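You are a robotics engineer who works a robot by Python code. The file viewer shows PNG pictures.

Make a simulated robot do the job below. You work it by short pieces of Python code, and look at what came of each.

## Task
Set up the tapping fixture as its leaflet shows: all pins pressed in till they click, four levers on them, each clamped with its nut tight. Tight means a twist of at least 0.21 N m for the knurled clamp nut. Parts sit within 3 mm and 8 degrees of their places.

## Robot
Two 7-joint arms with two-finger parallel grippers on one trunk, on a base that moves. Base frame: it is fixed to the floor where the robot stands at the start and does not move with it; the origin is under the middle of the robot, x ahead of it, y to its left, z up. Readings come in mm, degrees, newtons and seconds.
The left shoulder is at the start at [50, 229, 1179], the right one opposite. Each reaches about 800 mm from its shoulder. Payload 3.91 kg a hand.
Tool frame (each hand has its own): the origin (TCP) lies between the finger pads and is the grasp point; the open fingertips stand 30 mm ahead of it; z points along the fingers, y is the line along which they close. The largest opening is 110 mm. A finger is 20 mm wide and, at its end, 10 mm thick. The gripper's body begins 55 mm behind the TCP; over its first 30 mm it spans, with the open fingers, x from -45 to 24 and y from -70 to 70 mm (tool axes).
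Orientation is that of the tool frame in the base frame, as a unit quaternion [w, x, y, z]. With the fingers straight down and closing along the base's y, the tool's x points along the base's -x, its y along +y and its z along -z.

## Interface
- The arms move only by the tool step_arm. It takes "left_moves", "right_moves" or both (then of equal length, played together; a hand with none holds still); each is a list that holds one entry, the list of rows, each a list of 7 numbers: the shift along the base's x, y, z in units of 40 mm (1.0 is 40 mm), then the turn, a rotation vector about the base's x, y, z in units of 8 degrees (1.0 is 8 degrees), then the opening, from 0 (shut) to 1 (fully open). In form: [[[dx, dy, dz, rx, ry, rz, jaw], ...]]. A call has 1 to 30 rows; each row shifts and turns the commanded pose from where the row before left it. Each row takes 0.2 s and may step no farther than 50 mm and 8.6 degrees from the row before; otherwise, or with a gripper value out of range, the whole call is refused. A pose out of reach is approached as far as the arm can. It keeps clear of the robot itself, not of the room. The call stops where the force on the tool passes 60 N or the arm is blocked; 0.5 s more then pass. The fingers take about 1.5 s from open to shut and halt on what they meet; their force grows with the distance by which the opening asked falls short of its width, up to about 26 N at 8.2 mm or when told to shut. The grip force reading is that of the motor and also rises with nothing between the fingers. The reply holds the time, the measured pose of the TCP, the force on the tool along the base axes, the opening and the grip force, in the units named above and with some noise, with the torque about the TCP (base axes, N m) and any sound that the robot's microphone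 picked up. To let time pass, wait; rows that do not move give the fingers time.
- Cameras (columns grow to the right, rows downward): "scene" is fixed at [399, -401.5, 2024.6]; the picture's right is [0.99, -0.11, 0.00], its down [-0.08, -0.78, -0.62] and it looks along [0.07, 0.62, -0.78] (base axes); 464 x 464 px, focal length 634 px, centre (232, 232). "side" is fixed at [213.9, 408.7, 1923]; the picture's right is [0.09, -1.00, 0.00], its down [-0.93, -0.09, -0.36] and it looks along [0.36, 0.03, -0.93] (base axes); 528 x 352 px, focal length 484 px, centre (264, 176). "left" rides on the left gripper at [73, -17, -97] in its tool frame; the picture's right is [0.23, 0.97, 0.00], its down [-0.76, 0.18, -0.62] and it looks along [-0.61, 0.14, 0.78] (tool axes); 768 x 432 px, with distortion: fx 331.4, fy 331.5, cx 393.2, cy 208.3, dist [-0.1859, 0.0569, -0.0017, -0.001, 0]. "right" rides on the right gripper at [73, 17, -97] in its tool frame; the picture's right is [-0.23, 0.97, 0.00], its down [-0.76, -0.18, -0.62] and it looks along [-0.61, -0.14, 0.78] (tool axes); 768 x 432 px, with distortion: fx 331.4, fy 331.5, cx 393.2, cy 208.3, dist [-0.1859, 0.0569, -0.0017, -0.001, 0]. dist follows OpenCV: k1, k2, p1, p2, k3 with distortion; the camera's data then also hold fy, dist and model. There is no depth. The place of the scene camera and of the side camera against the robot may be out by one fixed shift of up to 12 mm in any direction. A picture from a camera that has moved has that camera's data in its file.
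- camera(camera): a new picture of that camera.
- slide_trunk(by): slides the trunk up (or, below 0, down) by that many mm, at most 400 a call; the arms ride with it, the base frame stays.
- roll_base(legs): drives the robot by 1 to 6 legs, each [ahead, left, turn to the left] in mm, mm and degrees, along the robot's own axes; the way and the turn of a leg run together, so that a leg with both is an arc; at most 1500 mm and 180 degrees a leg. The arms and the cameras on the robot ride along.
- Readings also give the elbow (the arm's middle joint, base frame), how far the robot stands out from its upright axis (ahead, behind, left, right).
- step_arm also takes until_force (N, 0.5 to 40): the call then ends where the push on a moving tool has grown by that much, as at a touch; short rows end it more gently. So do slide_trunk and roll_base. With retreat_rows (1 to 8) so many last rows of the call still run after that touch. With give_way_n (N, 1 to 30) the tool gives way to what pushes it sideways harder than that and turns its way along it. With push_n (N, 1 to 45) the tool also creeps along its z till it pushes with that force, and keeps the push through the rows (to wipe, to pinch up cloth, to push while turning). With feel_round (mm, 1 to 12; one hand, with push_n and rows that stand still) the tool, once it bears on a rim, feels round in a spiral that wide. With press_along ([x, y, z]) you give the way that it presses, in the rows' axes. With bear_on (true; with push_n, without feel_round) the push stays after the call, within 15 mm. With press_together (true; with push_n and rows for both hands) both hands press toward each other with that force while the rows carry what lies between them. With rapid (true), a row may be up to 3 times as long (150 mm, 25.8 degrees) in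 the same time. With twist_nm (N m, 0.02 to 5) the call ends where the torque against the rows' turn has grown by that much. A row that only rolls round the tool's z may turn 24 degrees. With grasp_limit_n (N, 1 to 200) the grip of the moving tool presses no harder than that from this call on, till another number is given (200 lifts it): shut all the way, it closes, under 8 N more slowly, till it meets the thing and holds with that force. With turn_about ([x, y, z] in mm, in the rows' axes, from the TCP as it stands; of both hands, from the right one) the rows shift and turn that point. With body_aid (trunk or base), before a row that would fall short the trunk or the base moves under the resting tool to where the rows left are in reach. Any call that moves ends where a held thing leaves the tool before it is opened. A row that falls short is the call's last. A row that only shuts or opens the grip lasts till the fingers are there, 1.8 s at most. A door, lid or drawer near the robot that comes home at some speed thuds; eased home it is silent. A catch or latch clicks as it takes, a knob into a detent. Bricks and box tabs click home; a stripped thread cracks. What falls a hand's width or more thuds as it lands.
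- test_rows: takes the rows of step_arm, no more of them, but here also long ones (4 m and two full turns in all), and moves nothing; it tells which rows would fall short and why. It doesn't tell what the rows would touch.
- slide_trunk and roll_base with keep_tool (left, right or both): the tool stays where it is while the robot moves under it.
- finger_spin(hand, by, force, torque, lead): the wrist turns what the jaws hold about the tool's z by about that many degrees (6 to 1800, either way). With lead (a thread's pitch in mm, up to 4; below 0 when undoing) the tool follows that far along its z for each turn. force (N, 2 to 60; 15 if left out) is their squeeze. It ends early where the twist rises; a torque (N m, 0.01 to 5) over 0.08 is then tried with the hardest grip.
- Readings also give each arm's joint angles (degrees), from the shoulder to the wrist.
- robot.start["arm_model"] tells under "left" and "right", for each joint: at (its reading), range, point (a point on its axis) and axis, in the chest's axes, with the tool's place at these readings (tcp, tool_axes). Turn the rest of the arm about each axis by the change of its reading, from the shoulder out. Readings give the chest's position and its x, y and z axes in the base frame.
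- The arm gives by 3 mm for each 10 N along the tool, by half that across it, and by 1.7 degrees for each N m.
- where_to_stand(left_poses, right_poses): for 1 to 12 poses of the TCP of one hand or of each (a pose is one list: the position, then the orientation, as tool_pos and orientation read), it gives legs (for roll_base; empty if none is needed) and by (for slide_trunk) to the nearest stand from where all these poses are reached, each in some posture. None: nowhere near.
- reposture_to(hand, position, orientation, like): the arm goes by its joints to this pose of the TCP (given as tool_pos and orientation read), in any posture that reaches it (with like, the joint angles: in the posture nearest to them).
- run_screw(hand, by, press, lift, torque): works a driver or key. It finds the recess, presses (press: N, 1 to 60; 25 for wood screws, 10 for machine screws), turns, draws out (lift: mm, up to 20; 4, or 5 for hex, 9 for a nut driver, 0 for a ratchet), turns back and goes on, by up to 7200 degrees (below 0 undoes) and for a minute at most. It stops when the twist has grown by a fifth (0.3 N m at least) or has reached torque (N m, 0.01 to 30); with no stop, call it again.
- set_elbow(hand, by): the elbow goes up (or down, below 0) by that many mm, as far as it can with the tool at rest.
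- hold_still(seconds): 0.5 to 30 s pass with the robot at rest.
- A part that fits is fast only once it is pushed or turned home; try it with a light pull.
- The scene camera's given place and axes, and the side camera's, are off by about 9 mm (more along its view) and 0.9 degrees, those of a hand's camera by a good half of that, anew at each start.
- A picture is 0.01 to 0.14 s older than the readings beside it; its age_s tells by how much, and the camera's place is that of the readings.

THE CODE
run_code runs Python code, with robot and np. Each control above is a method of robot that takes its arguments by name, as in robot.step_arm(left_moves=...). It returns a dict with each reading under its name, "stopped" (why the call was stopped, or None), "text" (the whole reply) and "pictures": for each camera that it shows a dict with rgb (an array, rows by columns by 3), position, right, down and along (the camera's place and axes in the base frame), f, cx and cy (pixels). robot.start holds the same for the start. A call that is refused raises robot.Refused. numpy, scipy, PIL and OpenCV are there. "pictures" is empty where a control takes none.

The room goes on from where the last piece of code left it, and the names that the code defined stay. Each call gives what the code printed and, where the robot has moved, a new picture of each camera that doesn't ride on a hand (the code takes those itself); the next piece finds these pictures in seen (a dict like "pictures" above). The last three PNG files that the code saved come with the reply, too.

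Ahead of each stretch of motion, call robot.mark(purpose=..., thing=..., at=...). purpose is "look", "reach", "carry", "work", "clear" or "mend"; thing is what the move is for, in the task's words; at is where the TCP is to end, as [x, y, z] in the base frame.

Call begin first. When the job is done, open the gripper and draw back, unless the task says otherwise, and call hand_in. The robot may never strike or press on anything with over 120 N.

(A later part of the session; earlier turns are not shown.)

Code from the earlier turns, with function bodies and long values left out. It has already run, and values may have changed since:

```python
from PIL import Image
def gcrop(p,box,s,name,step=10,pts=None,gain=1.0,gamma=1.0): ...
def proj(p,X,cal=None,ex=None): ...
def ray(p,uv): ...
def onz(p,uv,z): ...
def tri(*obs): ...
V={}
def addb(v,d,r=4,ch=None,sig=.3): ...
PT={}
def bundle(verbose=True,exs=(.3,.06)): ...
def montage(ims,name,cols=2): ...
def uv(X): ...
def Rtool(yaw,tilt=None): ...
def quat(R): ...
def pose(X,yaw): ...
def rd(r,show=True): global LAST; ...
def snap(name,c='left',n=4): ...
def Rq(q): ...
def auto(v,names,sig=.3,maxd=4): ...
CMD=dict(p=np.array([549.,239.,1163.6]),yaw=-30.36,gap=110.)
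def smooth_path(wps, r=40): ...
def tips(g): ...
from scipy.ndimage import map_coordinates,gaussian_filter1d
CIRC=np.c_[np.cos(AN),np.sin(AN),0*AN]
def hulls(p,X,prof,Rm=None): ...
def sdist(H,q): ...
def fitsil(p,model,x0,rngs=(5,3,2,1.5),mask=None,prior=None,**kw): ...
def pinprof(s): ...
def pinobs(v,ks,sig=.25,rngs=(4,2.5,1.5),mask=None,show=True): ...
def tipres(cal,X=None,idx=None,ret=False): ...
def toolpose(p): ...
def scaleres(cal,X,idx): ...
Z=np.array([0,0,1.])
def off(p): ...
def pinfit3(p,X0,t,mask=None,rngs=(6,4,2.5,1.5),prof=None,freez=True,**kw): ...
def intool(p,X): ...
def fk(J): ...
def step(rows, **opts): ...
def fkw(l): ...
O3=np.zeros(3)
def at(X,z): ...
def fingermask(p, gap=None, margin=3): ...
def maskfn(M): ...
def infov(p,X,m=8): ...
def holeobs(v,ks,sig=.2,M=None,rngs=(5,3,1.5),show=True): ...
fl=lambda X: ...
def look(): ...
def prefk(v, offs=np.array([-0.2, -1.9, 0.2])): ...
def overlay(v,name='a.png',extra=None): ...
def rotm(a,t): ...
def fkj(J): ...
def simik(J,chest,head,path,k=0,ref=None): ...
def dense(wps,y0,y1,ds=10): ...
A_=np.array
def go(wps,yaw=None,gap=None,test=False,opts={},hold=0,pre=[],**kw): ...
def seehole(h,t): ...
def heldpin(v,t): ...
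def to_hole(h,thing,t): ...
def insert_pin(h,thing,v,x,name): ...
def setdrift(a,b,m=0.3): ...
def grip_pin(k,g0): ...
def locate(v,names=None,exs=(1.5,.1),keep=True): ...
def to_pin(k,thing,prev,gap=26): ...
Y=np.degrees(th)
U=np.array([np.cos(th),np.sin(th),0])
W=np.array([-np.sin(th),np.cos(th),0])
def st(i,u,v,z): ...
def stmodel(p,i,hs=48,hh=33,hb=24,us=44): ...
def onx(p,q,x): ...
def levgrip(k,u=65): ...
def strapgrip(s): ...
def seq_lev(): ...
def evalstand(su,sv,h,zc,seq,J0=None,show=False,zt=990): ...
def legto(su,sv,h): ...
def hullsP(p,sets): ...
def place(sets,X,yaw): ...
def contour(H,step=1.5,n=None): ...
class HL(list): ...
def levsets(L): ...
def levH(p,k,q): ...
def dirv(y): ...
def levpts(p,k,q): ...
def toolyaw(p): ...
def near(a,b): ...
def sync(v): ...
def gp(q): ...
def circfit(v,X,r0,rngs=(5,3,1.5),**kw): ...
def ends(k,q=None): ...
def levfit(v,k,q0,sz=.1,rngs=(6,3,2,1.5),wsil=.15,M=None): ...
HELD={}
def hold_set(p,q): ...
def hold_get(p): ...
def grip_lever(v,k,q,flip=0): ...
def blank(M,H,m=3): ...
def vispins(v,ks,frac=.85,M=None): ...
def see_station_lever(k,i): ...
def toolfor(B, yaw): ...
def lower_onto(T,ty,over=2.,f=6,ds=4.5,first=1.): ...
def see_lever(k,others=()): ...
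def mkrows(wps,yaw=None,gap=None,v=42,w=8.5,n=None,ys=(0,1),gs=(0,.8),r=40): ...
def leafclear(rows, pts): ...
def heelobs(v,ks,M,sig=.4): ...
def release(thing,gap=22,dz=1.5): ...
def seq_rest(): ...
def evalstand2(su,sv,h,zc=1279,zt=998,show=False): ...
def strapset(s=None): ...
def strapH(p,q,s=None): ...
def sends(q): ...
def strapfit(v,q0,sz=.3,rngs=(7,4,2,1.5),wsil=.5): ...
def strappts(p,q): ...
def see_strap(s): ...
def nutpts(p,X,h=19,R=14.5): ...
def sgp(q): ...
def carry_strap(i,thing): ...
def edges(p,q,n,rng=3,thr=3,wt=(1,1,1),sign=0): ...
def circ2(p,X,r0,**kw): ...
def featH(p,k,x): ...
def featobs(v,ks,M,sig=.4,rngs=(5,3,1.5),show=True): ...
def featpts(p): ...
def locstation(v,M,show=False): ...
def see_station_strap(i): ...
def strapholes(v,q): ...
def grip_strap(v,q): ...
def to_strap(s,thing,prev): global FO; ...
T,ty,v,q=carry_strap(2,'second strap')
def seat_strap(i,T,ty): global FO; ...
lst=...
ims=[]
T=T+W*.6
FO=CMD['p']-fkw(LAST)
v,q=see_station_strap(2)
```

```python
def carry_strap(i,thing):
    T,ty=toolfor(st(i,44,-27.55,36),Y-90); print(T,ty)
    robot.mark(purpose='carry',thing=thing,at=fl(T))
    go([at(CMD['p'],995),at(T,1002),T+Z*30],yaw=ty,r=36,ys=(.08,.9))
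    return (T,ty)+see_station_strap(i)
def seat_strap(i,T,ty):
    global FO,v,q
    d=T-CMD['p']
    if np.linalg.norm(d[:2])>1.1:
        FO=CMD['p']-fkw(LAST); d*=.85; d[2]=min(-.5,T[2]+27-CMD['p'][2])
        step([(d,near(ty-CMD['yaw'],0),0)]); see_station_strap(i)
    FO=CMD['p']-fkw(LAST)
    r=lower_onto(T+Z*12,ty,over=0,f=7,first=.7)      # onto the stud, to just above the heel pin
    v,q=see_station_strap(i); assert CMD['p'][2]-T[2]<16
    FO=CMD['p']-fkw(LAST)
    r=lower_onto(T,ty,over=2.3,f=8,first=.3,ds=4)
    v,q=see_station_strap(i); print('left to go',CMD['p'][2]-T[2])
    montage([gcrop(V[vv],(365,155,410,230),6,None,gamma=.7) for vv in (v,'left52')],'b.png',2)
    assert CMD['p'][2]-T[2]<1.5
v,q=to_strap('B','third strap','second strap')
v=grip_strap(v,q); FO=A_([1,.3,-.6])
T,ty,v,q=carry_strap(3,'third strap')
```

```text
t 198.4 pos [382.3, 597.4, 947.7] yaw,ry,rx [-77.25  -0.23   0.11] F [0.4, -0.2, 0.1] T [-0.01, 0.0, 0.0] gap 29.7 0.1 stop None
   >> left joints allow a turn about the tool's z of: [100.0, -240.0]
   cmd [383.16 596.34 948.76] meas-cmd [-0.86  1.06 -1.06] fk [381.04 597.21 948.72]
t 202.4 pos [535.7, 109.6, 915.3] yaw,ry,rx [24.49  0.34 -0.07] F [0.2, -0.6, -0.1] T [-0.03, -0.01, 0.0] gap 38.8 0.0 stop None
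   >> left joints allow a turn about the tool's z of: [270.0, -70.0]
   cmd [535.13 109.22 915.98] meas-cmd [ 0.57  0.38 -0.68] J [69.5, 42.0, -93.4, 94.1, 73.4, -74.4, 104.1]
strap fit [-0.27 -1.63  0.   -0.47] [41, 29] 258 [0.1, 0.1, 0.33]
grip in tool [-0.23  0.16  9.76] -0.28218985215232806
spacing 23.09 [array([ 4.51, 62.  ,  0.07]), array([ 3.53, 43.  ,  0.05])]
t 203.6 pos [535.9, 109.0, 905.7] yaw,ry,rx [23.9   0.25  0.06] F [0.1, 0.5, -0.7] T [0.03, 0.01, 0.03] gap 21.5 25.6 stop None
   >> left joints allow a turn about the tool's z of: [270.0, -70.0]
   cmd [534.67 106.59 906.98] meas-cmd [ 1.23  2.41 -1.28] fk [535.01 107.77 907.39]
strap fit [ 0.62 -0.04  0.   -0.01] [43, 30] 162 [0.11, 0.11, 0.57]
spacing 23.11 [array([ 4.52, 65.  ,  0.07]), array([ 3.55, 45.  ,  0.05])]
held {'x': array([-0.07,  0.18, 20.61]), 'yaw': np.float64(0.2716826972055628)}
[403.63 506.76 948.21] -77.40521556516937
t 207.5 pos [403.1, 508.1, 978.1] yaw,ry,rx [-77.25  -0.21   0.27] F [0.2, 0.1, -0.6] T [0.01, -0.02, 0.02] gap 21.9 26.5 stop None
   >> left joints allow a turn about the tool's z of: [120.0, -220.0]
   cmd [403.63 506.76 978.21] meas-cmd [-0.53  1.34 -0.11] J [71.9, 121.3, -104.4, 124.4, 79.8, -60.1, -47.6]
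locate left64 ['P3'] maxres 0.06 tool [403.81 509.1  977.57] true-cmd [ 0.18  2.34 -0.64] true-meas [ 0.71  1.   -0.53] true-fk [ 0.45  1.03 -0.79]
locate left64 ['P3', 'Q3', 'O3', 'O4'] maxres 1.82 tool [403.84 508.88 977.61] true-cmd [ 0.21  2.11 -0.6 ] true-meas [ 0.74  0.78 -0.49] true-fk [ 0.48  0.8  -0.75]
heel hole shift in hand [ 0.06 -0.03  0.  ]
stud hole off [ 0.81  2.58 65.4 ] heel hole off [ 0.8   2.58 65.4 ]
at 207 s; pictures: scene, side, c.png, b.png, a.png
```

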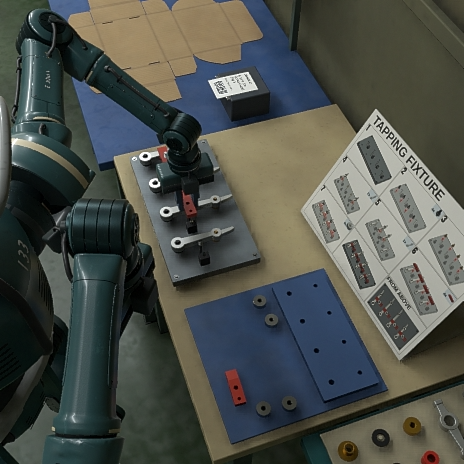

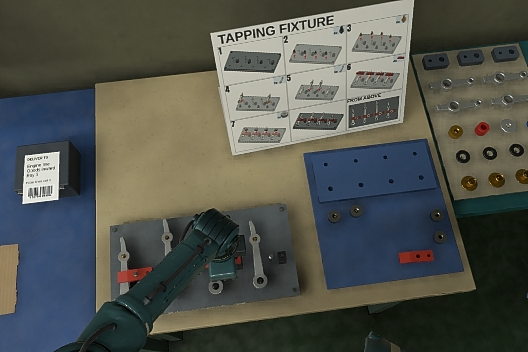

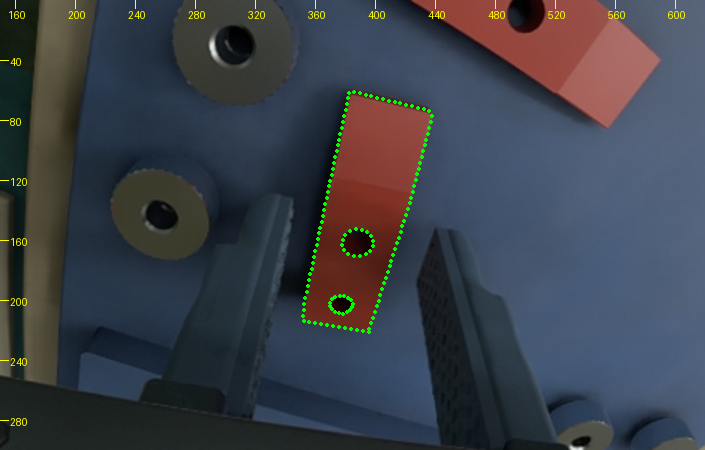

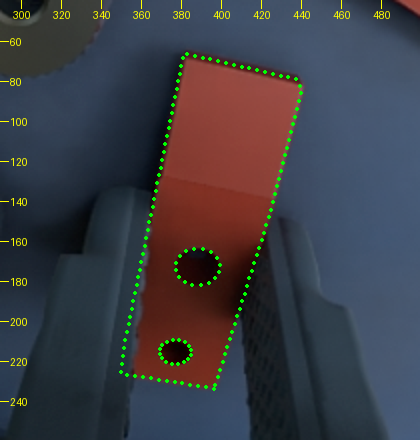

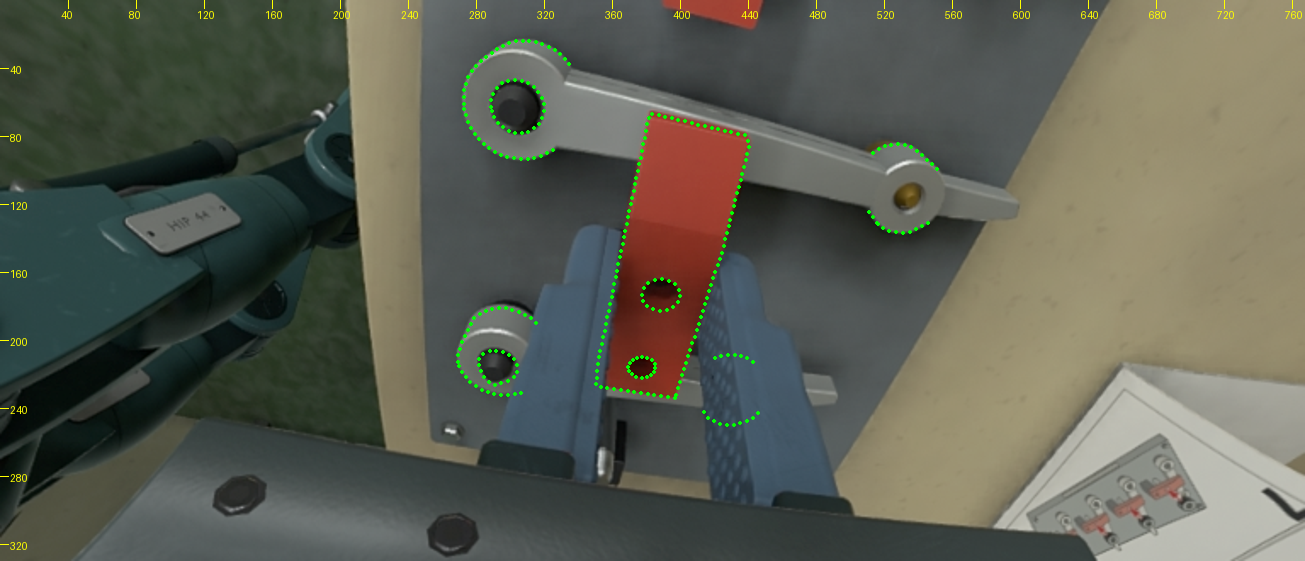

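```python
def seat_strap(i,T,ty):
    global FO,v,q
    FO=CMD['p']-fkw(LAST)
    r=lower_onto(T+Z*12+(CMD['p']-T)*[.15,.15,0],ty,over=0,f=7,first=1.5)      # onto the stud, to just above the heel pin
    v,q=see_station_strap(i); assert CMD['p'][2]-T[2]<16
    FO=CMD['p']-fkw(LAST)
    r=lower_onto(T,ty,over=2.3,f=8,first=.3,ds=4)
    v,q=see_station_strap(i); print('left to go',CMD['p'][2]-T[2])
    montage([gcrop(V[vv],(365,155,410,230),6,None,gamma=.7) for vv in (v,'left52')],'b.png',2)
    assert CMD['p'][2]-T[2]<1.5
seat_strap(3,T,ty)
```

```text
correction [-0.56 -1.71 -1.5 ] 0.024201992874566258 15.901098874868126
t 208.8 pos [403.8, 506.5, 960.5] yaw,ry,rx [-77.25  -0.21   0.27] F [-0.2, -0.5, -0.6] T [-0.03, 0.0, -0.01] gap 21.9 25.9 stop None
   >> left joints allow a turn about the tool's z of: [120.0, -220.0]
   cmd [403.66 507.08 960.21] meas-cmd [ 0.14 -0.58  0.29] fk [403.44 506.34 961.32]
locate left65 ['P3'] maxres 0.04 tool [403.74 507.77 960.37] true-cmd [0.08 0.69 0.16] true-meas [-0.06  1.27 -0.13] true-fk [ 0.3   1.43 -0.95]
locate left65 ['P3', 'Q3', 'O3'] maxres 0.52 tool [403.73 507.46 960.24] true-cmd [0.07 0.38 0.03] true-meas [-0.07  0.96 -0.26] true-fk [ 0.29  1.12 -1.08]
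heel hole shift in hand [ 0.06 -0.07  0.  ]
stud hole off [ 0.37  1.19 48.04] heel hole off [ 0.4   1.19 48.04]
correction [-0.25 -0.66 -0.3 ] -0.05807805307148328 14.034877843809568
t 210.3 pos [403.8, 506.1, 947.9] yaw,ry,rx [-77.34  -0.27   0.52] F [1.8, -0.9, 6.8] T [0.1, 0.11, 0.0] gap 21.9 25.6 stop None
   >> left joints allow a turn about the tool's z of: [130.0, -220.0]
   cmd [403.63 506.76 945.91] meas-cmd [ 0.17 -0.66  1.99] fk [403.39 506.94 948.62]
locate left66 ['P3'] maxres 0.06 tool [403.33 506.58 948.08] true-cmd [-0.3  -0.18  2.17] true-meas [-0.47  0.48  0.18] true-fk [-0.06 -0.36 -0.54]
locate left66 ['P3', 'Q3', 'O3'] maxres 0.26 tool [403.3  506.29 947.71] true-cmd [-0.33 -0.47  1.8 ] true-meas [-0.5   0.19 -0.19] true-fk [-0.09 -0.65 -0.91]
heel hole shift in hand [0.05 0.03 0.  ]
stud hole off [-0.29  0.26 35.51] heel hole off [-0.3   0.26 35.51]
left to go -0.4955242132134572
at 210 s; pictures: scene, side, a.png, b.png
```

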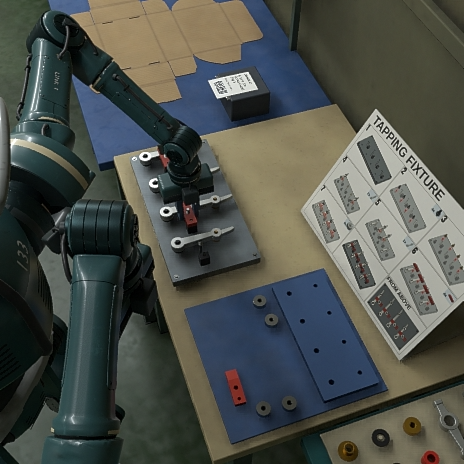

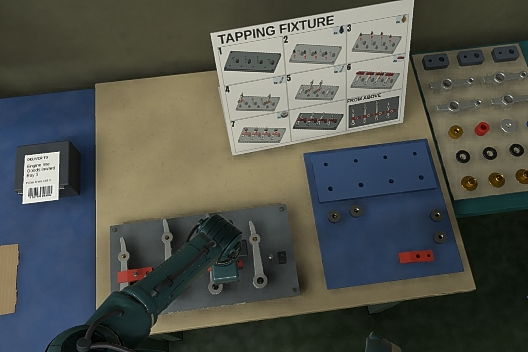

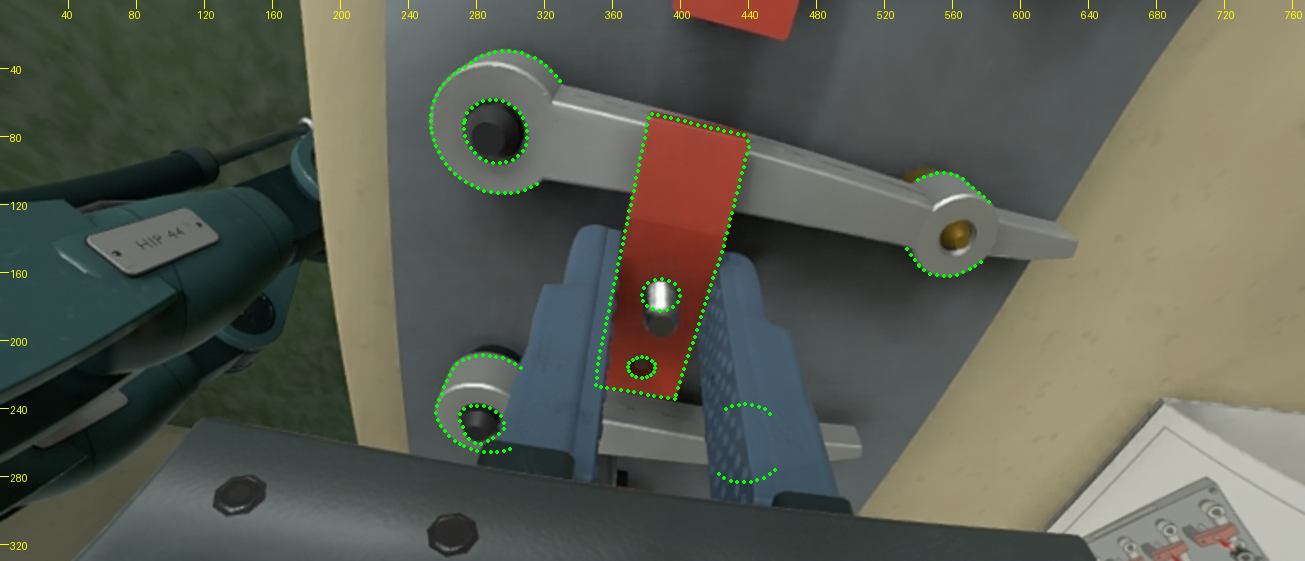

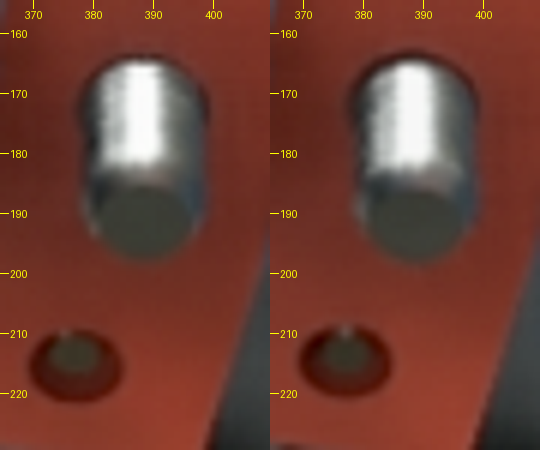

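```python
v,q=to_strap('A','fourth strap','third strap')
v=grip_strap(v,q); FO=A_([.3,.3,-.8])
T,ty,v,q=carry_strap(4,'fourth strap')
```

```text
t 211.2 pos [403.0, 507.2, 947.4] yaw,ry,rx [-77.25   0.    -0.  ] F [-0.8, -1.0, 0.4] T [0.03, -0.03, 0.0] gap 29.7 0.1 stop None
   >> left joints allow a turn about the tool's z of: [130.0, -220.0]
   cmd [403.3  506.29 949.21] meas-cmd [-0.3   0.91 -1.81] fk [404.66 507.49 947.99]
t 214.6 pos [462.6, 99.8, 915.9] yaw,ry,rx [-80.75  -0.21   0.42] F [0.6, -1.0, -0.4] T [-0.02, 0.01, -0.01] gap 38.7 0.2 stop None
   >> left joints allow a turn about the tool's z of: [190.0, -190.0]
   cmd [463.27 102.63 915.97] meas-cmd [-0.67 -2.83 -0.07] J [69.4, 41.8, -97.4, 107.5, 68.2, -75.4, 13.8]
strap fit [-0.2   0.35  0.    0.03] [42, 29] 279 [0.1, 0.09, 0.38]
grip in tool [2.21 0.88 8.54] -0.16600022855692487
spacing 22.92 [array([ 4.49, 63.  ,  0.08]), array([ 3.55, 44.  ,  0.08])]
t 215.9 pos [464.1, 102.7, 909.3] yaw,ry,rx [-80.75  -0.21   0.42] F [-0.2, -0.2, 1.0] T [0.01, 0.02, 0.0] gap 21.8 25.7 stop None
   >> left joints allow a turn about the tool's z of: [190.0, -200.0]
   cmd [462.87 101.97 906.97] meas-cmd [1.23 0.73 2.33] fk [463.38 104.78 908.21]
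strap fit [ 1.04  0.78 -0.    0.03] [30, 30] 177 [0.2, 0.17, 0.31]
spacing 22.74 [array([ 4.49, 64.  ,  0.12]), array([ 3.55, 44.  ,  0.06])]
held {'x': array([-0.84,  0.01, 21.43]), 'yaw': np.float64(-0.10229007174990556)}
[423.82 417.74 949.03] -77.29302373448273
t 218.7 pos [423.7, 414.9, 978.0] yaw,ry,rx [-77.66  -0.36   0.45] F [1.0, -0.2, -1.3] T [-0.01, 0.02, 0.0] gap 21.8 26.1 stop None
   >> left joints allow a turn about the tool's z of: [140.0, -200.0]
   cmd [423.82 417.74 979.03] meas-cmd [-0.12 -2.84 -1.03] J [71.6, 107.6, -101.0, 131.2, 74.0, -65.3, -26.0]
locate left69 ['P4'] maxres 0.10 tool [424.26 415.11 976.87] true-cmd [ 0.43 -2.63 -2.16] true-meas [ 0.56  0.21 -1.13] true-fk [ 0.29 -1.82 -0.31]
locate left69 ['P4', 'Q4', 'O4'] maxres 0.50 tool [424.34 415.07 977.27] true-cmd [ 0.51 -2.67 -1.75] true-meas [ 0.64  0.17 -0.73] true-fk [ 0.37 -1.86  0.1 ]
heel hole shift in hand [-0.03  0.23  0.  ]
stud hole off [ 0.06 -2.14 64.24] heel hole off [-0.15 -2.14 64.24]
at 219 s; pictures: scene, side, c.png, b.png, a.png
```

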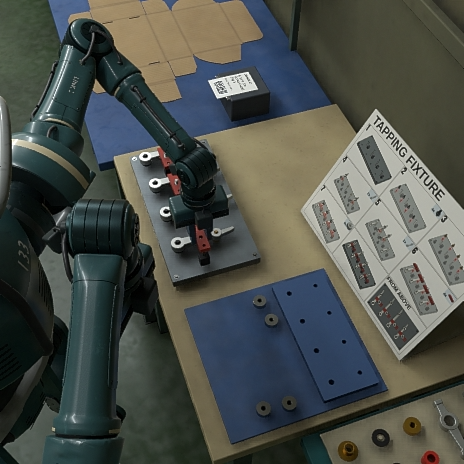

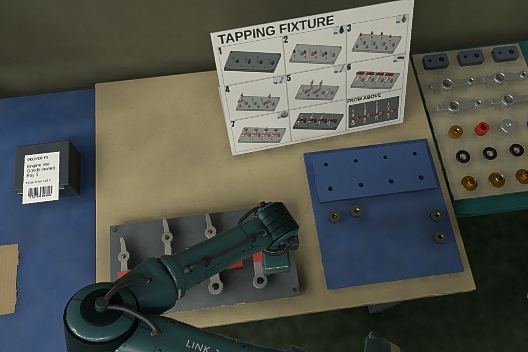

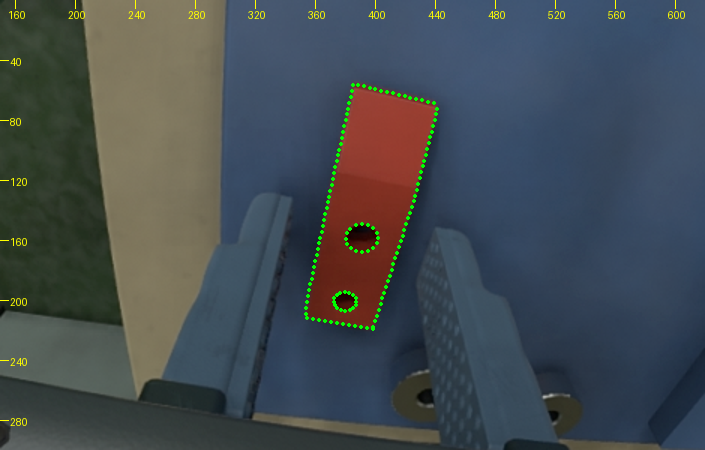

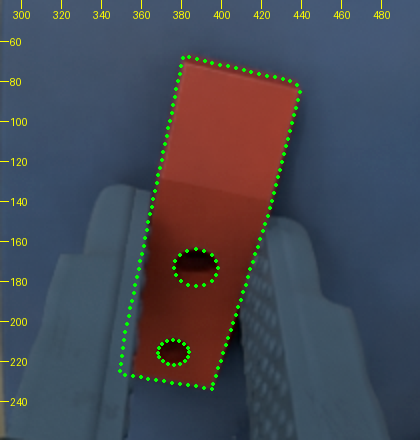

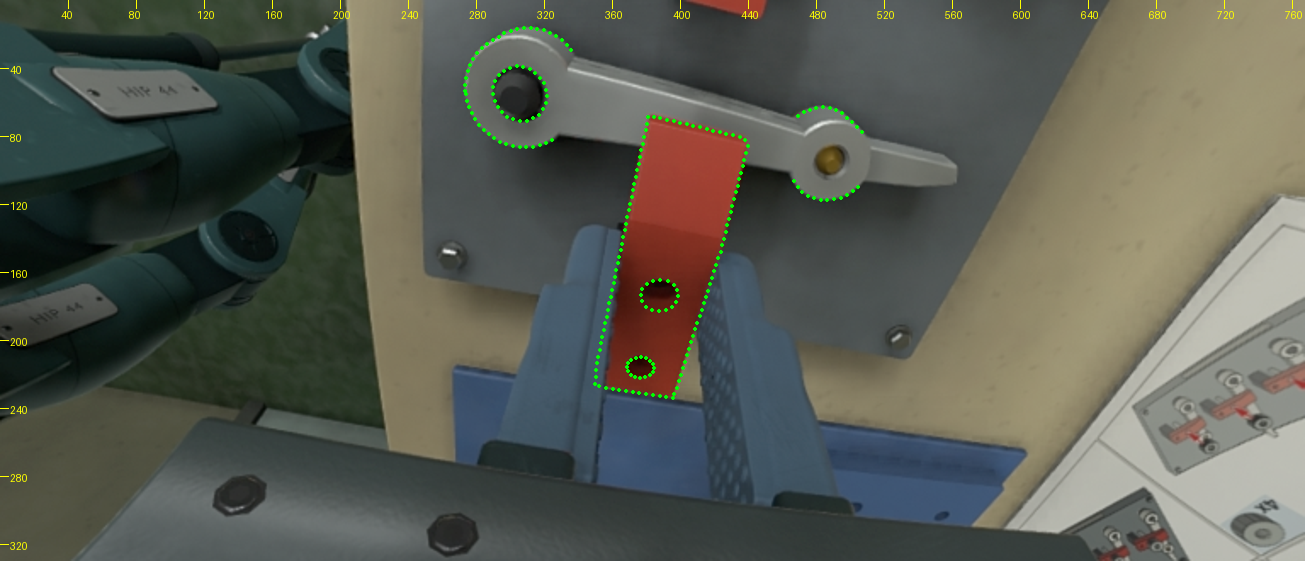

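```python
HELD['x']=A_([-.9,.06,21.9]); T,ty=toolfor(st(4,44,-27.5,36),Y-90)
seat_strap(4,T,ty)
```

```text
correction [ 0.03  2.41 -1.5 ] 0.520244004180455 14.280374396079083
t 220.1 pos [423.3, 418.2, 963.5] yaw,ry,rx [-76.93  -0.23   0.11] F [0.0, -1.5, -1.8] T [-0.01, 0.01, 0.02] gap 21.8 25.8 stop None
   >> left joints allow a turn about the tool's z of: [140.0, -200.0]
   cmd [423.84 417.42 961.49] meas-cmd [-0.54  0.78  2.01] fk [422.88 419.98 962.44]
locate left70 ['P4'] maxres 0.01 tool [423.22 418.19 962.51] true-cmd [-0.62  0.77  1.02] true-meas [-0.08 -0.01 -0.99] true-fk [ 0.34 -1.78  0.07]
locate left70 ['P4', 'Q4', 'O4'] maxres 0.52 tool [423.26 418.1  962.71] true-cmd [-0.58  0.68  1.21] true-meas [-0.04 -0.1  -0.79] true-fk [ 0.38 -1.87  0.27]
heel hole shift in hand [ 0.01 -0.2   0.  ]
stud hole off [-0.31  0.89 49.21] heel hole off [-0.19  0.89 49.21]
correction [ 0.43 -0.37 -0.3 ] -0.29611219636086616 15.214573049310047
t 221.6 pos [424.0, 418.3, 950.0] yaw,ry,rx [-77.25  -0.14   0.18] F [1.7, -4.1, 2.5] T [0.05, 0.06, 0.04] gap 21.8 26.5 stop None
   >> left joints allow a turn about the tool's z of: [150.0, -200.0]
   cmd [423.75 417.84 947.19] meas-cmd [0.25 0.46 2.81] fk [424.07 419.69 949.53]
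locate left71 ['P4'] maxres 0.03 tool [423.77 417.99 949.8 ] true-cmd [0.02 0.15 2.61] true-meas [-0.23 -0.31 -0.2 ] true-fk [-0.3  -1.7   0.28]
locate left71 ['P4', 'Q4', 'O4'] maxres 0.22 tool [423.8  417.89 949.72] true-cmd [0.05 0.05 2.53] true-meas [-0.2  -0.41 -0.28] true-fk [-0.27 -1.8   0.2 ]
heel hole shift in hand [-0.02 -0.17  0.  ]
stud hole off [ 0.14  0.6  36.23] heel hole off [ 0.13  0.6  36.23]
left to go 0.22746789227096542
at 222 s; pictures: scene, side, a.png, b.png
```

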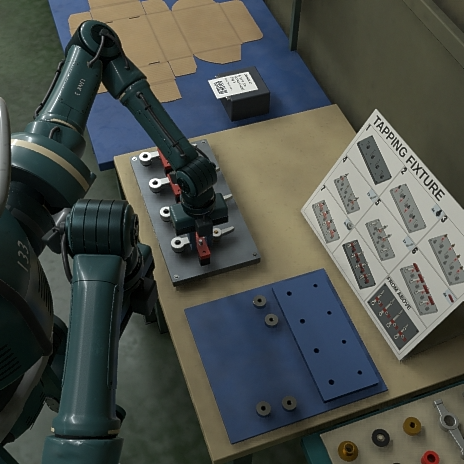

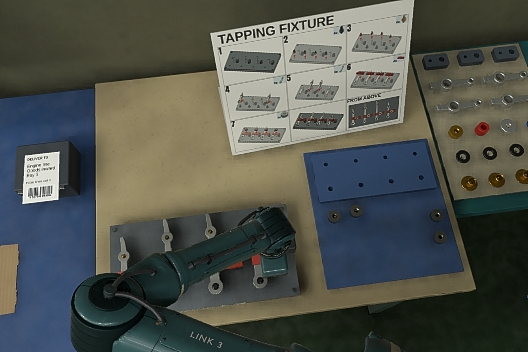

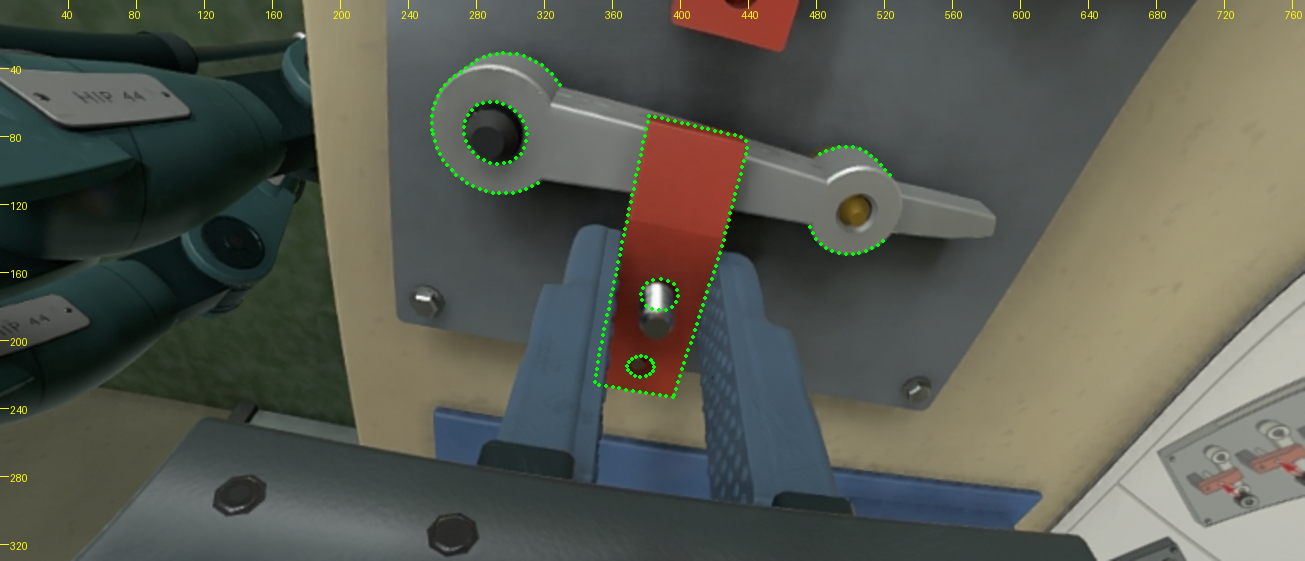

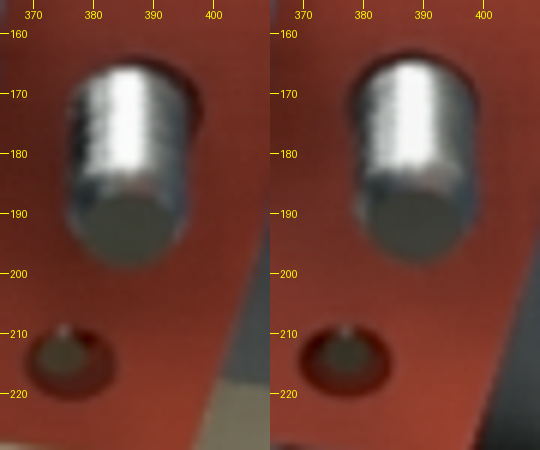

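```python
def nutfit(v,X0):
    p=V[v]; mk=maskfn(fingermask(p,margin=1))
    model=lambda x:[hulls(p,X0+[x[0],x[1],0],[[(13.6+x[2],0)]])]
    x,E,r=fitsil(p,model,[0,0,0],rngs=(9,5,3,1.5),mask=mk,sign=1,wt=(-1,-.3,.6),thr=2,prior=lambda x:np.repeat(x[2]/.5,5))
    print('nut fit',x,len(E),round(r,2)); return X0+[x[0],x[1],0],13.6+x[2]
def nutshow(v,X,R,name):
    p=V[v]; gcrop(p,(300,100,480,230),4,name,20,pts=proj(p,np.vstack([X+R*CIRC[::2],X+4.8*CIRC[::4]])),gamma=.7)
def to_nut(k,thing,yaw):
    global FO
    T=PT[k]+Z*18+[.1,.4,0]
    robot.mark(purpose='reach',thing=thing,at=fl(T))
    go([at(CMD['p'],1000),at(T,985),T+Z*10],yaw=yaw,gap=42,r=25,ys=(.1,.85),gs=(.1,.5))
    FO=A_([.3,-1.5,-.2]); v=look(); prefk(v,FO); p=V[v]
    X,R=nutfit(v,PT[k]); print('nut in tool',intool(p,X)); nutshow(v,X,R,'c.png'); return v,X
release('fourth strap',30)
v,X=to_nut('N1','first nut',-12)
gcrop(V[v],(0,0,768,330),1.7,'a.png',40,gamma=.8)
p=V['left47']; zs=np.arange(36,50,.05); prof=[]
for pp,i in ((V['left47'],3),(V['left43'],4),(V['left35'],2)):
    c=st(i,44,-28,0); d=(pp['position']-c)*[1,1,0]; a0=np.arctan2(d[1],d[0]); g=pp['rgb'].mean(2)
    im=np.array([map_coordinates(g,proj(pp,[c+[4*np.cos(a),4*np.sin(a),z] for z in zs]).T[::-1],order=3) for a in a0+np.linspace(-1,1,160)]).T[::-1]
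    prof.append(Image.fromarray(np.clip(128+4*(im-gaussian_filter1d(im,20,axis=0)),0,255).astype(np.uint8)).convert('RGB').resize((320,560)))
montage(prof,'b.png',3)
```

```text
t 222.4 pos [423.9, 419.1, 950.8] yaw,ry,rx [-77.34  -0.21   0.27] F [-0.9, -0.9, 0.5] T [0.0, -0.02, -0.01] gap 29.8 0.2 stop None
   >> left joints allow a turn about the tool's z of: [150.0, -200.0]
   cmd [423.8  417.89 951.22] meas-cmd [ 0.1   1.21 -0.42] fk [423.22 421.34 949.32]
t 225.3 pos [535.3, 283.6, 917.8] yaw,ry,rx [-11.93   0.09   0.24] F [-0.5, 0.8, -0.6] T [-0.01, 0.05, 0.03] gap 41.6 0.0 stop None
   >> left joints allow a turn about the tool's z of: [220.0, -120.0]
   cmd [534.66 284.96 919.49] meas-cmd [ 0.64 -1.36 -1.69] J [72.2, 70.5, -101.0, 106.7, 75.2, -65.8, 53.1]
nut fit [ 0.3  -0.53  0.25] 128 0.25
nut in tool [ 1.    1.66 27.33]
at 225 s; pictures: scene, side, c.png, a.png, b.png
```

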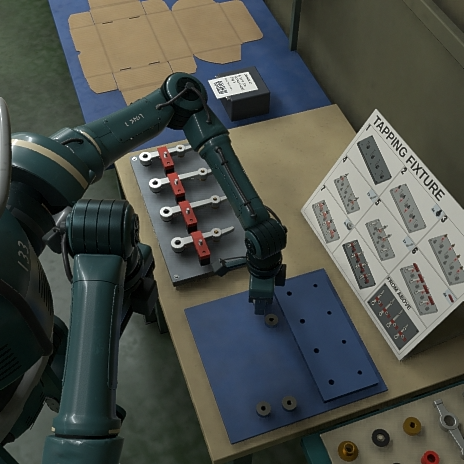

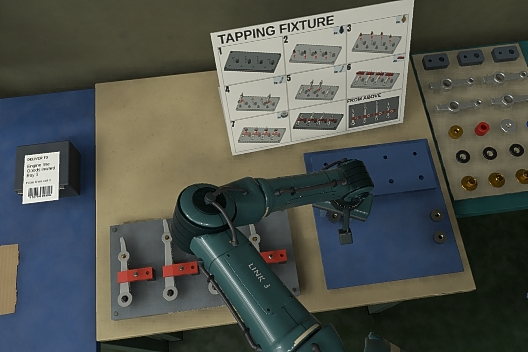

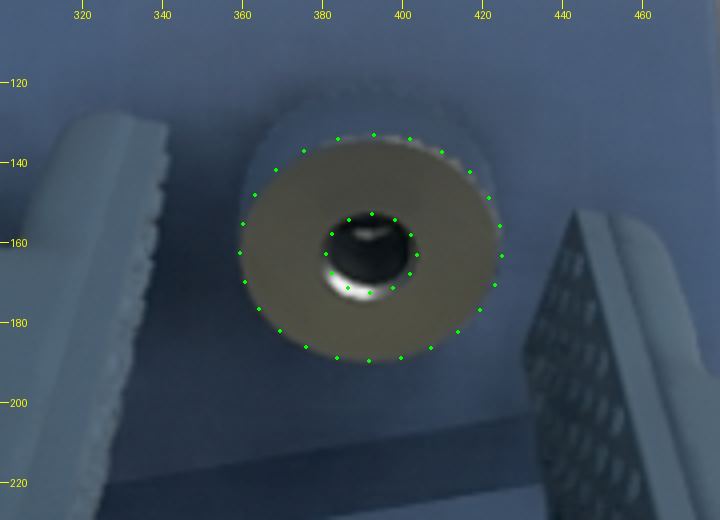

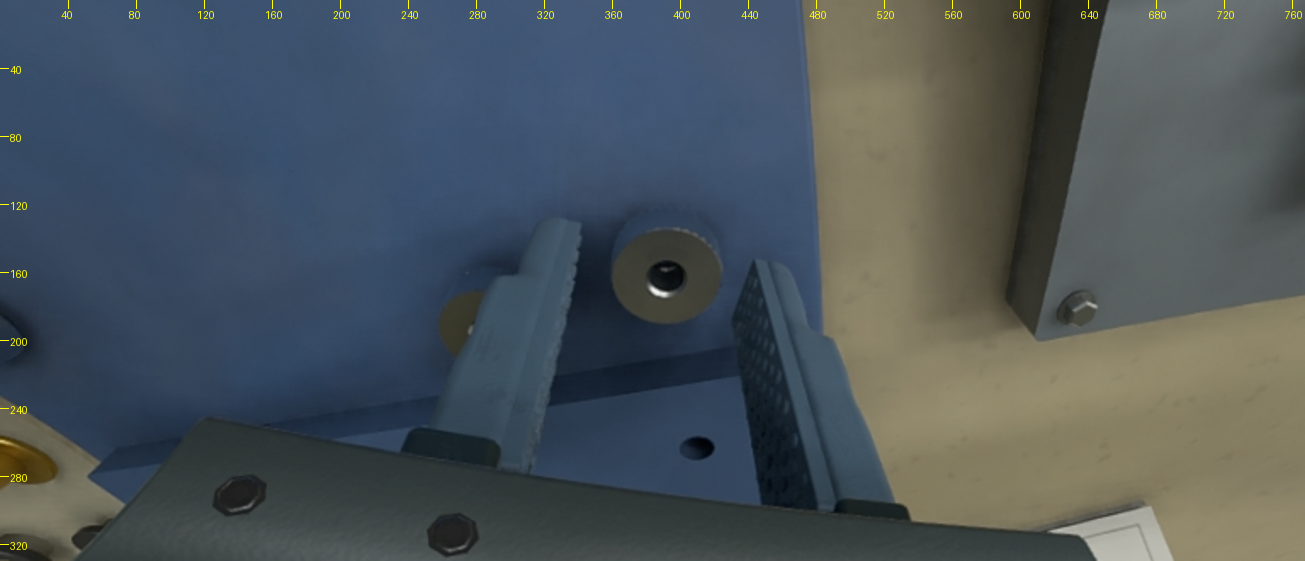

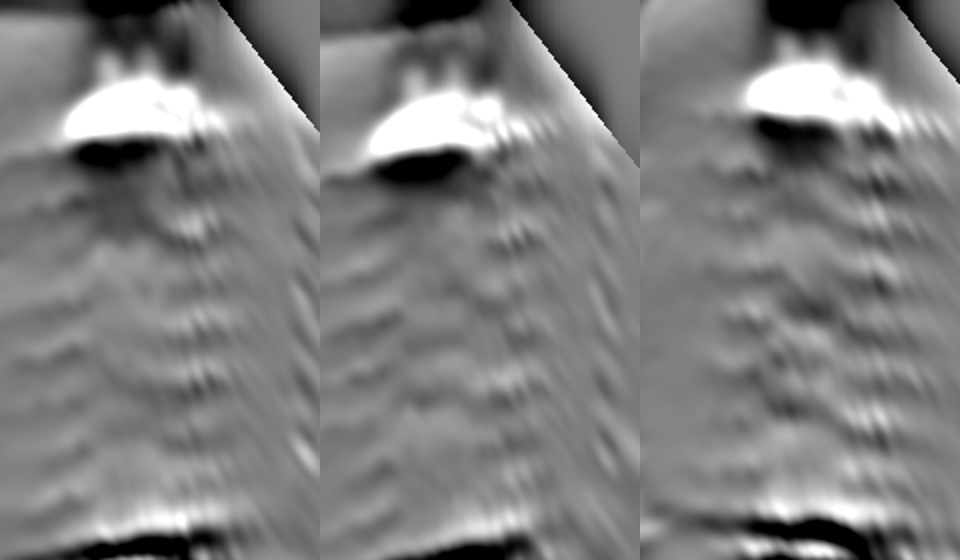

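```python
def grip_nut(v,X):
    sync(v); o=CMD['p']-fkw(LAST)
    d=X+Z*18-CMD['p']; assert np.linalg.norm(d)<15
    step([(d*[.9,.9,.6],0,38),(d*[0,0,.4],0,34),(O3,0,0)])
    v=look(); prefk(v,o); X2,R=nutfit(v,X); HELD['x']=intool(V[v],X2); HELD['yaw']=0; print('held',HELD['x']); sync(v); nutshow(v,X2,R,'b.png')
    assert 24<LAST['left_finger_gap']<30
    HELD['x'][1]=.5*HELD['x'][1]+.05
    return v
def strapq(i): return np.r_[st(i,44,-28,36),Y-90]
NUTS=[]
def stationmask(p,held=True):
    M=fingermask(p,margin=2)
    for i in (1,2,3,4):
        if infov(p,strapq(i)[:3],-60): M=blank(M,strapH(p,strapq(i))+hulls(p,st(i,44,-28,36),[[(14.5 if i in NUTS else 4,0),(14.5 if i in NUTS else 4,17 if i in NUTS else 13)]]),2)
    if held: M=blank(M,hulls(p,hold_get(p)[:3],[[(14.2,0),(14.2,-13)]]),3)
    return M
def see_station_nut(i,held=True):
    v=look(); p=V[v]; prefk(v,FO); locstation(v,stationmask(p,held)); sync(v)
    X=hold_get(p)[:3]; print('nut off',uv(X-st(i,44,-28,0)))
    gcrop(p,(0,0,768,330),1.7,'a.png',40,pts=np.vstack([featpts(p),proj(p,X+13.8*CIRC[::2])]+[proj(p,st(j,44,-28,49.2)+3.1*CIRC[::6]) for j in(1,2,3,4) if infov(p,st(j,44,-28,49))]),gamma=.8)
    return v
def carry_nut(i,thing,yaw):
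    T=st(i,44,-28,72)-Rtool(yaw).apply(HELD['x'])
    robot.mark(purpose='carry',thing=thing,at=fl(T-Z*12))
    go([at(CMD['p'],1000),at(T,1006),T],yaw=yaw,r=36,ys=(.08,.9))
    return T,see_station_nut(i)
v=grip_nut(v,X); FO=A_([.2,-1.3,0])
T,v=carry_nut(4,'first nut',Y)
```

```text
t 226.4 pos [534.2, 286.4, 908.9] yaw,ry,rx [-11.93   0.09   0.24] F [-1.0, -0.2, 0.3] T [0.0, 0.01, 0.01] gap 27.2 25.9 stop None
   >> left joints allow a turn about the tool's z of: [220.0, -120.0]
   cmd [534.93 283.83 909.49] meas-cmd [-0.73  2.57 -0.59] fk [534.74 285.53 910.98]
nut fit [1.3  0.29 0.32] 90 0.24
held [-1.09  0.43 19.29]
t 228.6 pos [421.7, 418.8, 979.8] yaw,ry,rx [12.74 -0.01 -0.11] F [0.3, -0.6, -0.6] T [-0.03, -0.01, -0.01] gap 27.2 25.9 stop None
   >> left joints allow a turn about the tool's z of: [230.0, -110.0]
   cmd [423.12 415.99 982.89] meas-cmd [-1.42  2.81 -3.09] J [74.5, 108.7, -103.0, 131.2, 74.8, -66.1, 62.9]
locate left74 ['P2', 'P3', 'P4'] maxres 0.73 tool [422.43 417.27 980.03] true-cmd [-0.68  1.28 -2.85] true-meas [ 0.73 -1.53  0.23] true-fk [ 0.4  -0.05  0.03]
locate left74 ['P2', 'P3', 'P4', 'O2', 'Q3', 'O3', 'O4'] maxres 0.86 tool [422.38 417.28 980.11] true-cmd [-0.73  1.29 -2.78] true-meas [ 0.68 -1.52  0.31] true-fk [ 0.35 -0.03  0.1 ]
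nut off [-0.46  1.46 69.22]
at 229 s; pictures: scene, side, b.png, a.png
```

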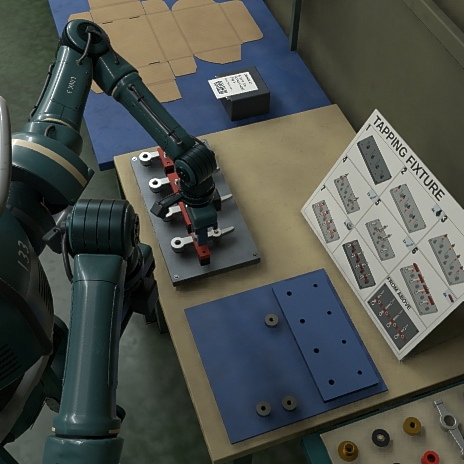

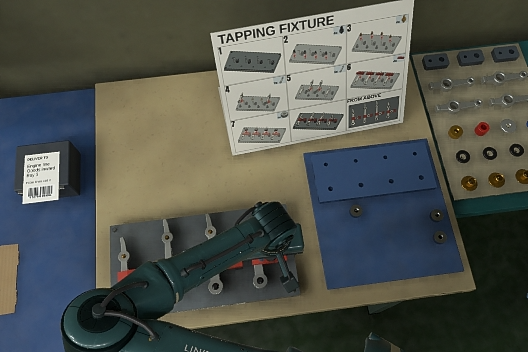

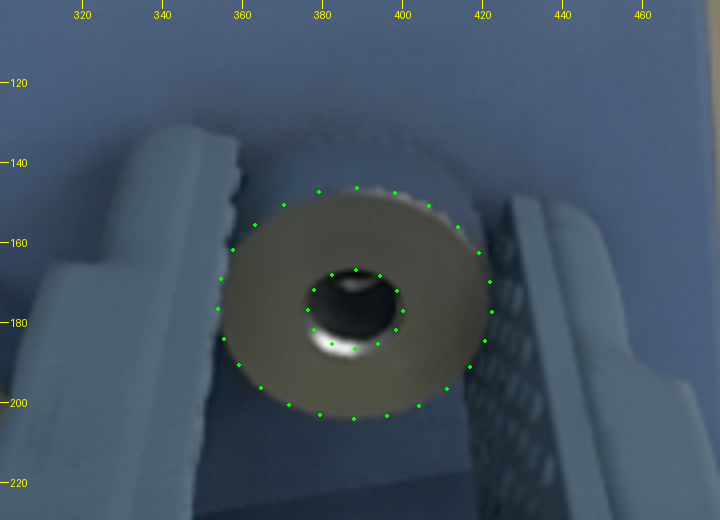

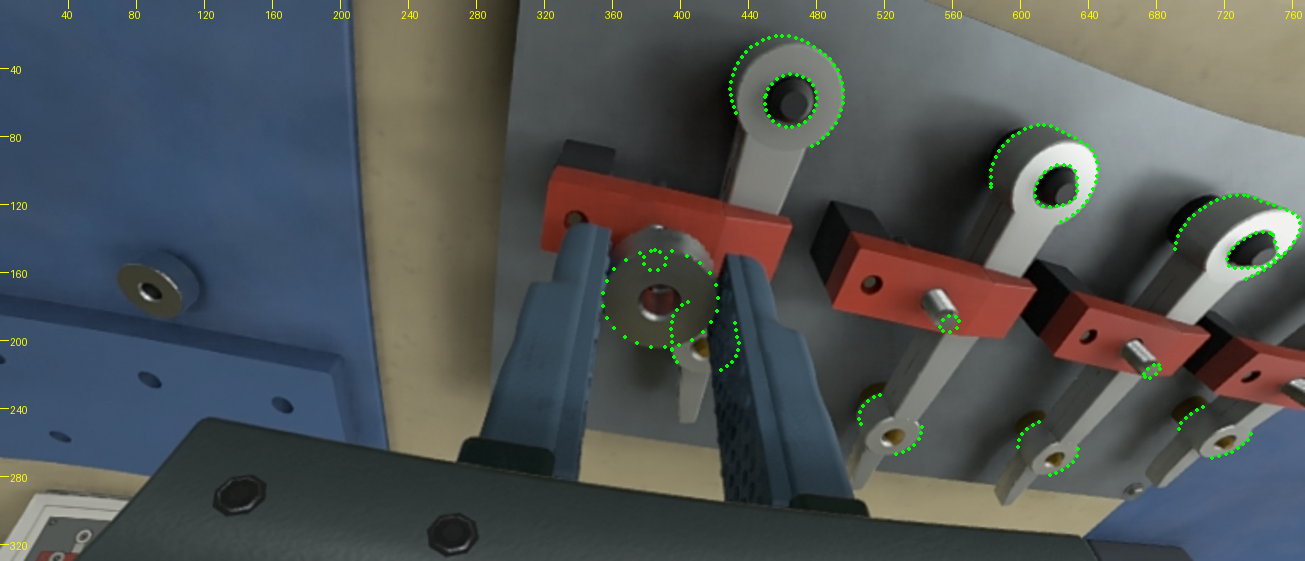

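```python
FO=CMD['p']-fkw(LAST)
r=lower_onto(T-Z*14,Y,over=0,f=4,first=.5,ds=2)
v=see_station_nut(4)
gcrop(V[v],(340,120,440,215),7,'b.png',gamma=.7)
```

```text
correction [ 0.43 -1.42 -0.5 ] -0.052032927722137856 10.722042628219697
t 230.4 pos [423.6, 417.1, 971.2] yaw,ry,rx [12.74 -0.01 -0.11] F [0.4, -0.1, -0.8] T [-0.03, 0.0, -0.01] gap 27.2 26.6 stop None
   >> left joints allow a turn about the tool's z of: [230.0, -110.0]
   cmd [423.12 415.99 968.89] meas-cmd [0.48 1.11 2.31] fk [422.4  416.52 970.14]
locate left75 ['P3', 'P4'] maxres 0.12 tool [423.   416.75 970.19] true-cmd [-0.11  0.76  1.3 ] true-meas [-0.6  -0.35 -1.01] true-fk [0.6  0.23 0.05]
locate left75 ['P3', 'P4', 'Q3', 'O3', 'O4'] maxres 0.32 tool [422.98 416.73 970.38] true-cmd [-0.13  0.74  1.49] true-meas [-0.62 -0.37 -0.82] true-fk [0.58 0.21 0.24]
nut off [ 0.05  0.79 59.49]
at 230 s; pictures: scene, side, a.png, b.png
```

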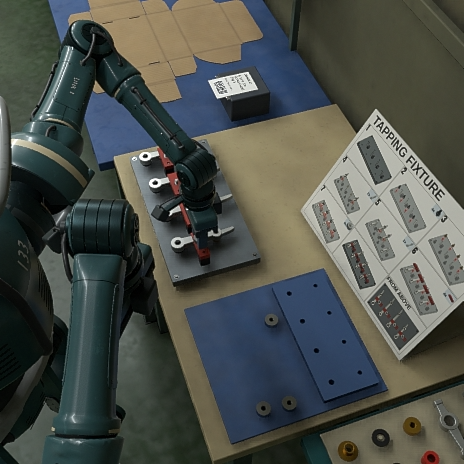

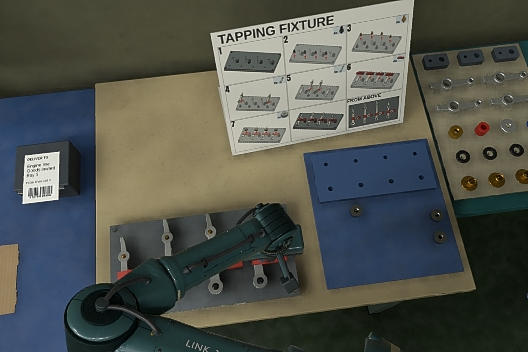

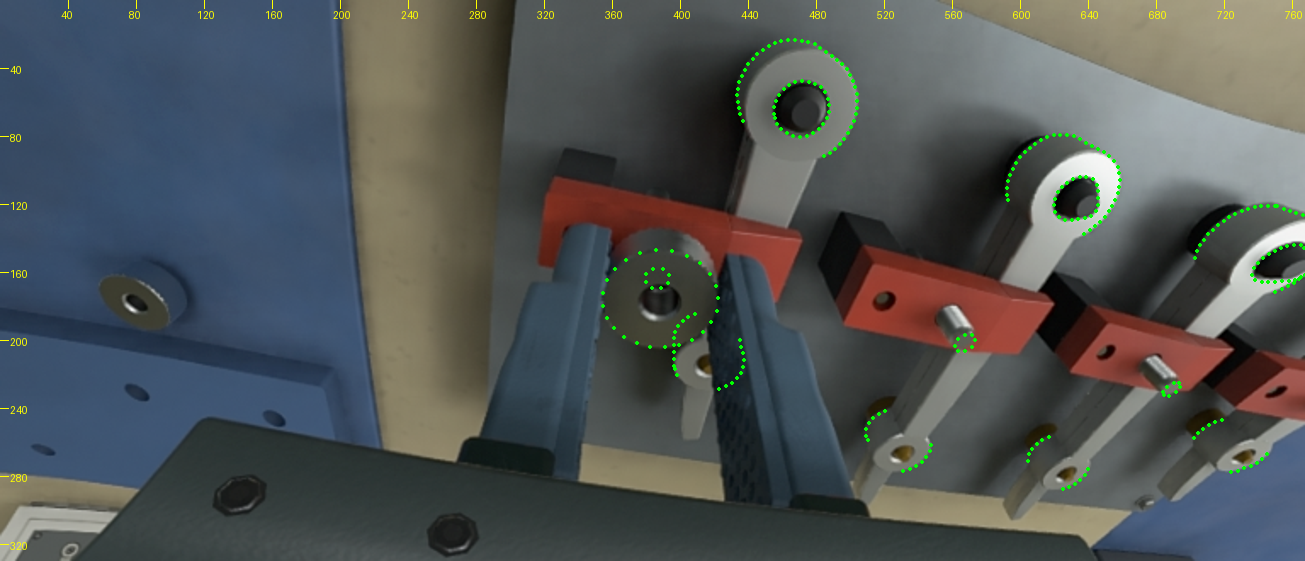

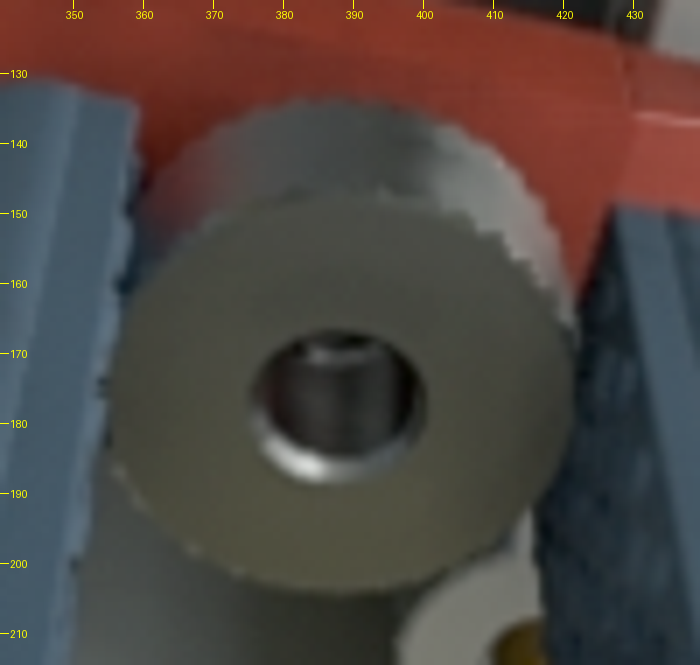

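```python
FO=CMD['p']-fkw(LAST)
r=lower_onto(T-Z*20,Y,over=0,f=3,first=.3,ds=1.5)
v=see_station_nut(4)
gcrop(V[v],(340,120,440,215),7,'b.png',gamma=.7)
```

```text
correction [-0.03 -0.75 -0.3 ] -0.20897700416219323 7.190275245013436
t 232.0 pos [421.9, 416.5, 967.9] yaw,ry,rx [12.29  0.   -0.  ] F [1.1, -0.6, 1.1] T [0.0, -0.06, 0.01] gap 27.2 26.0 stop stopped in row 6 (left hand): the force on the tool changed by as much as was asked; the commanded pose now lies on the row's line, as far along as the tool got
   >> left joints allow a turn about the tool's z of: [230.0, -110.0] | stopped in row 6 (left hand): the force on the tool changed by as much as was asked; the commanded pose now lies on the row's line, as far along as the tool got
   cmd [421.9 416.5 967.9] meas-cmd [0. 0. 0.] fk [423.05 416.23 966.51]
locate left76 ['P3', 'P4'] maxres 0.06 tool [423.07 416.08 966.71] true-cmd [ 1.17 -0.42 -1.19] true-meas [ 1.17 -0.42 -1.19] true-fk [ 0.02 -0.16  0.2 ]
locate left76 ['P3', 'P4', 'Q3', 'O3', 'O4'] maxres 0.42 tool [423.07 416.1  966.86] true-cmd [ 1.17 -0.4  -1.04] true-meas [ 1.17 -0.4  -1.04] true-fk [ 0.02 -0.14  0.35]
nut off [ 0.03  0.12 55.98]
at 232 s; pictures: scene, side, a.png, b.png
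```

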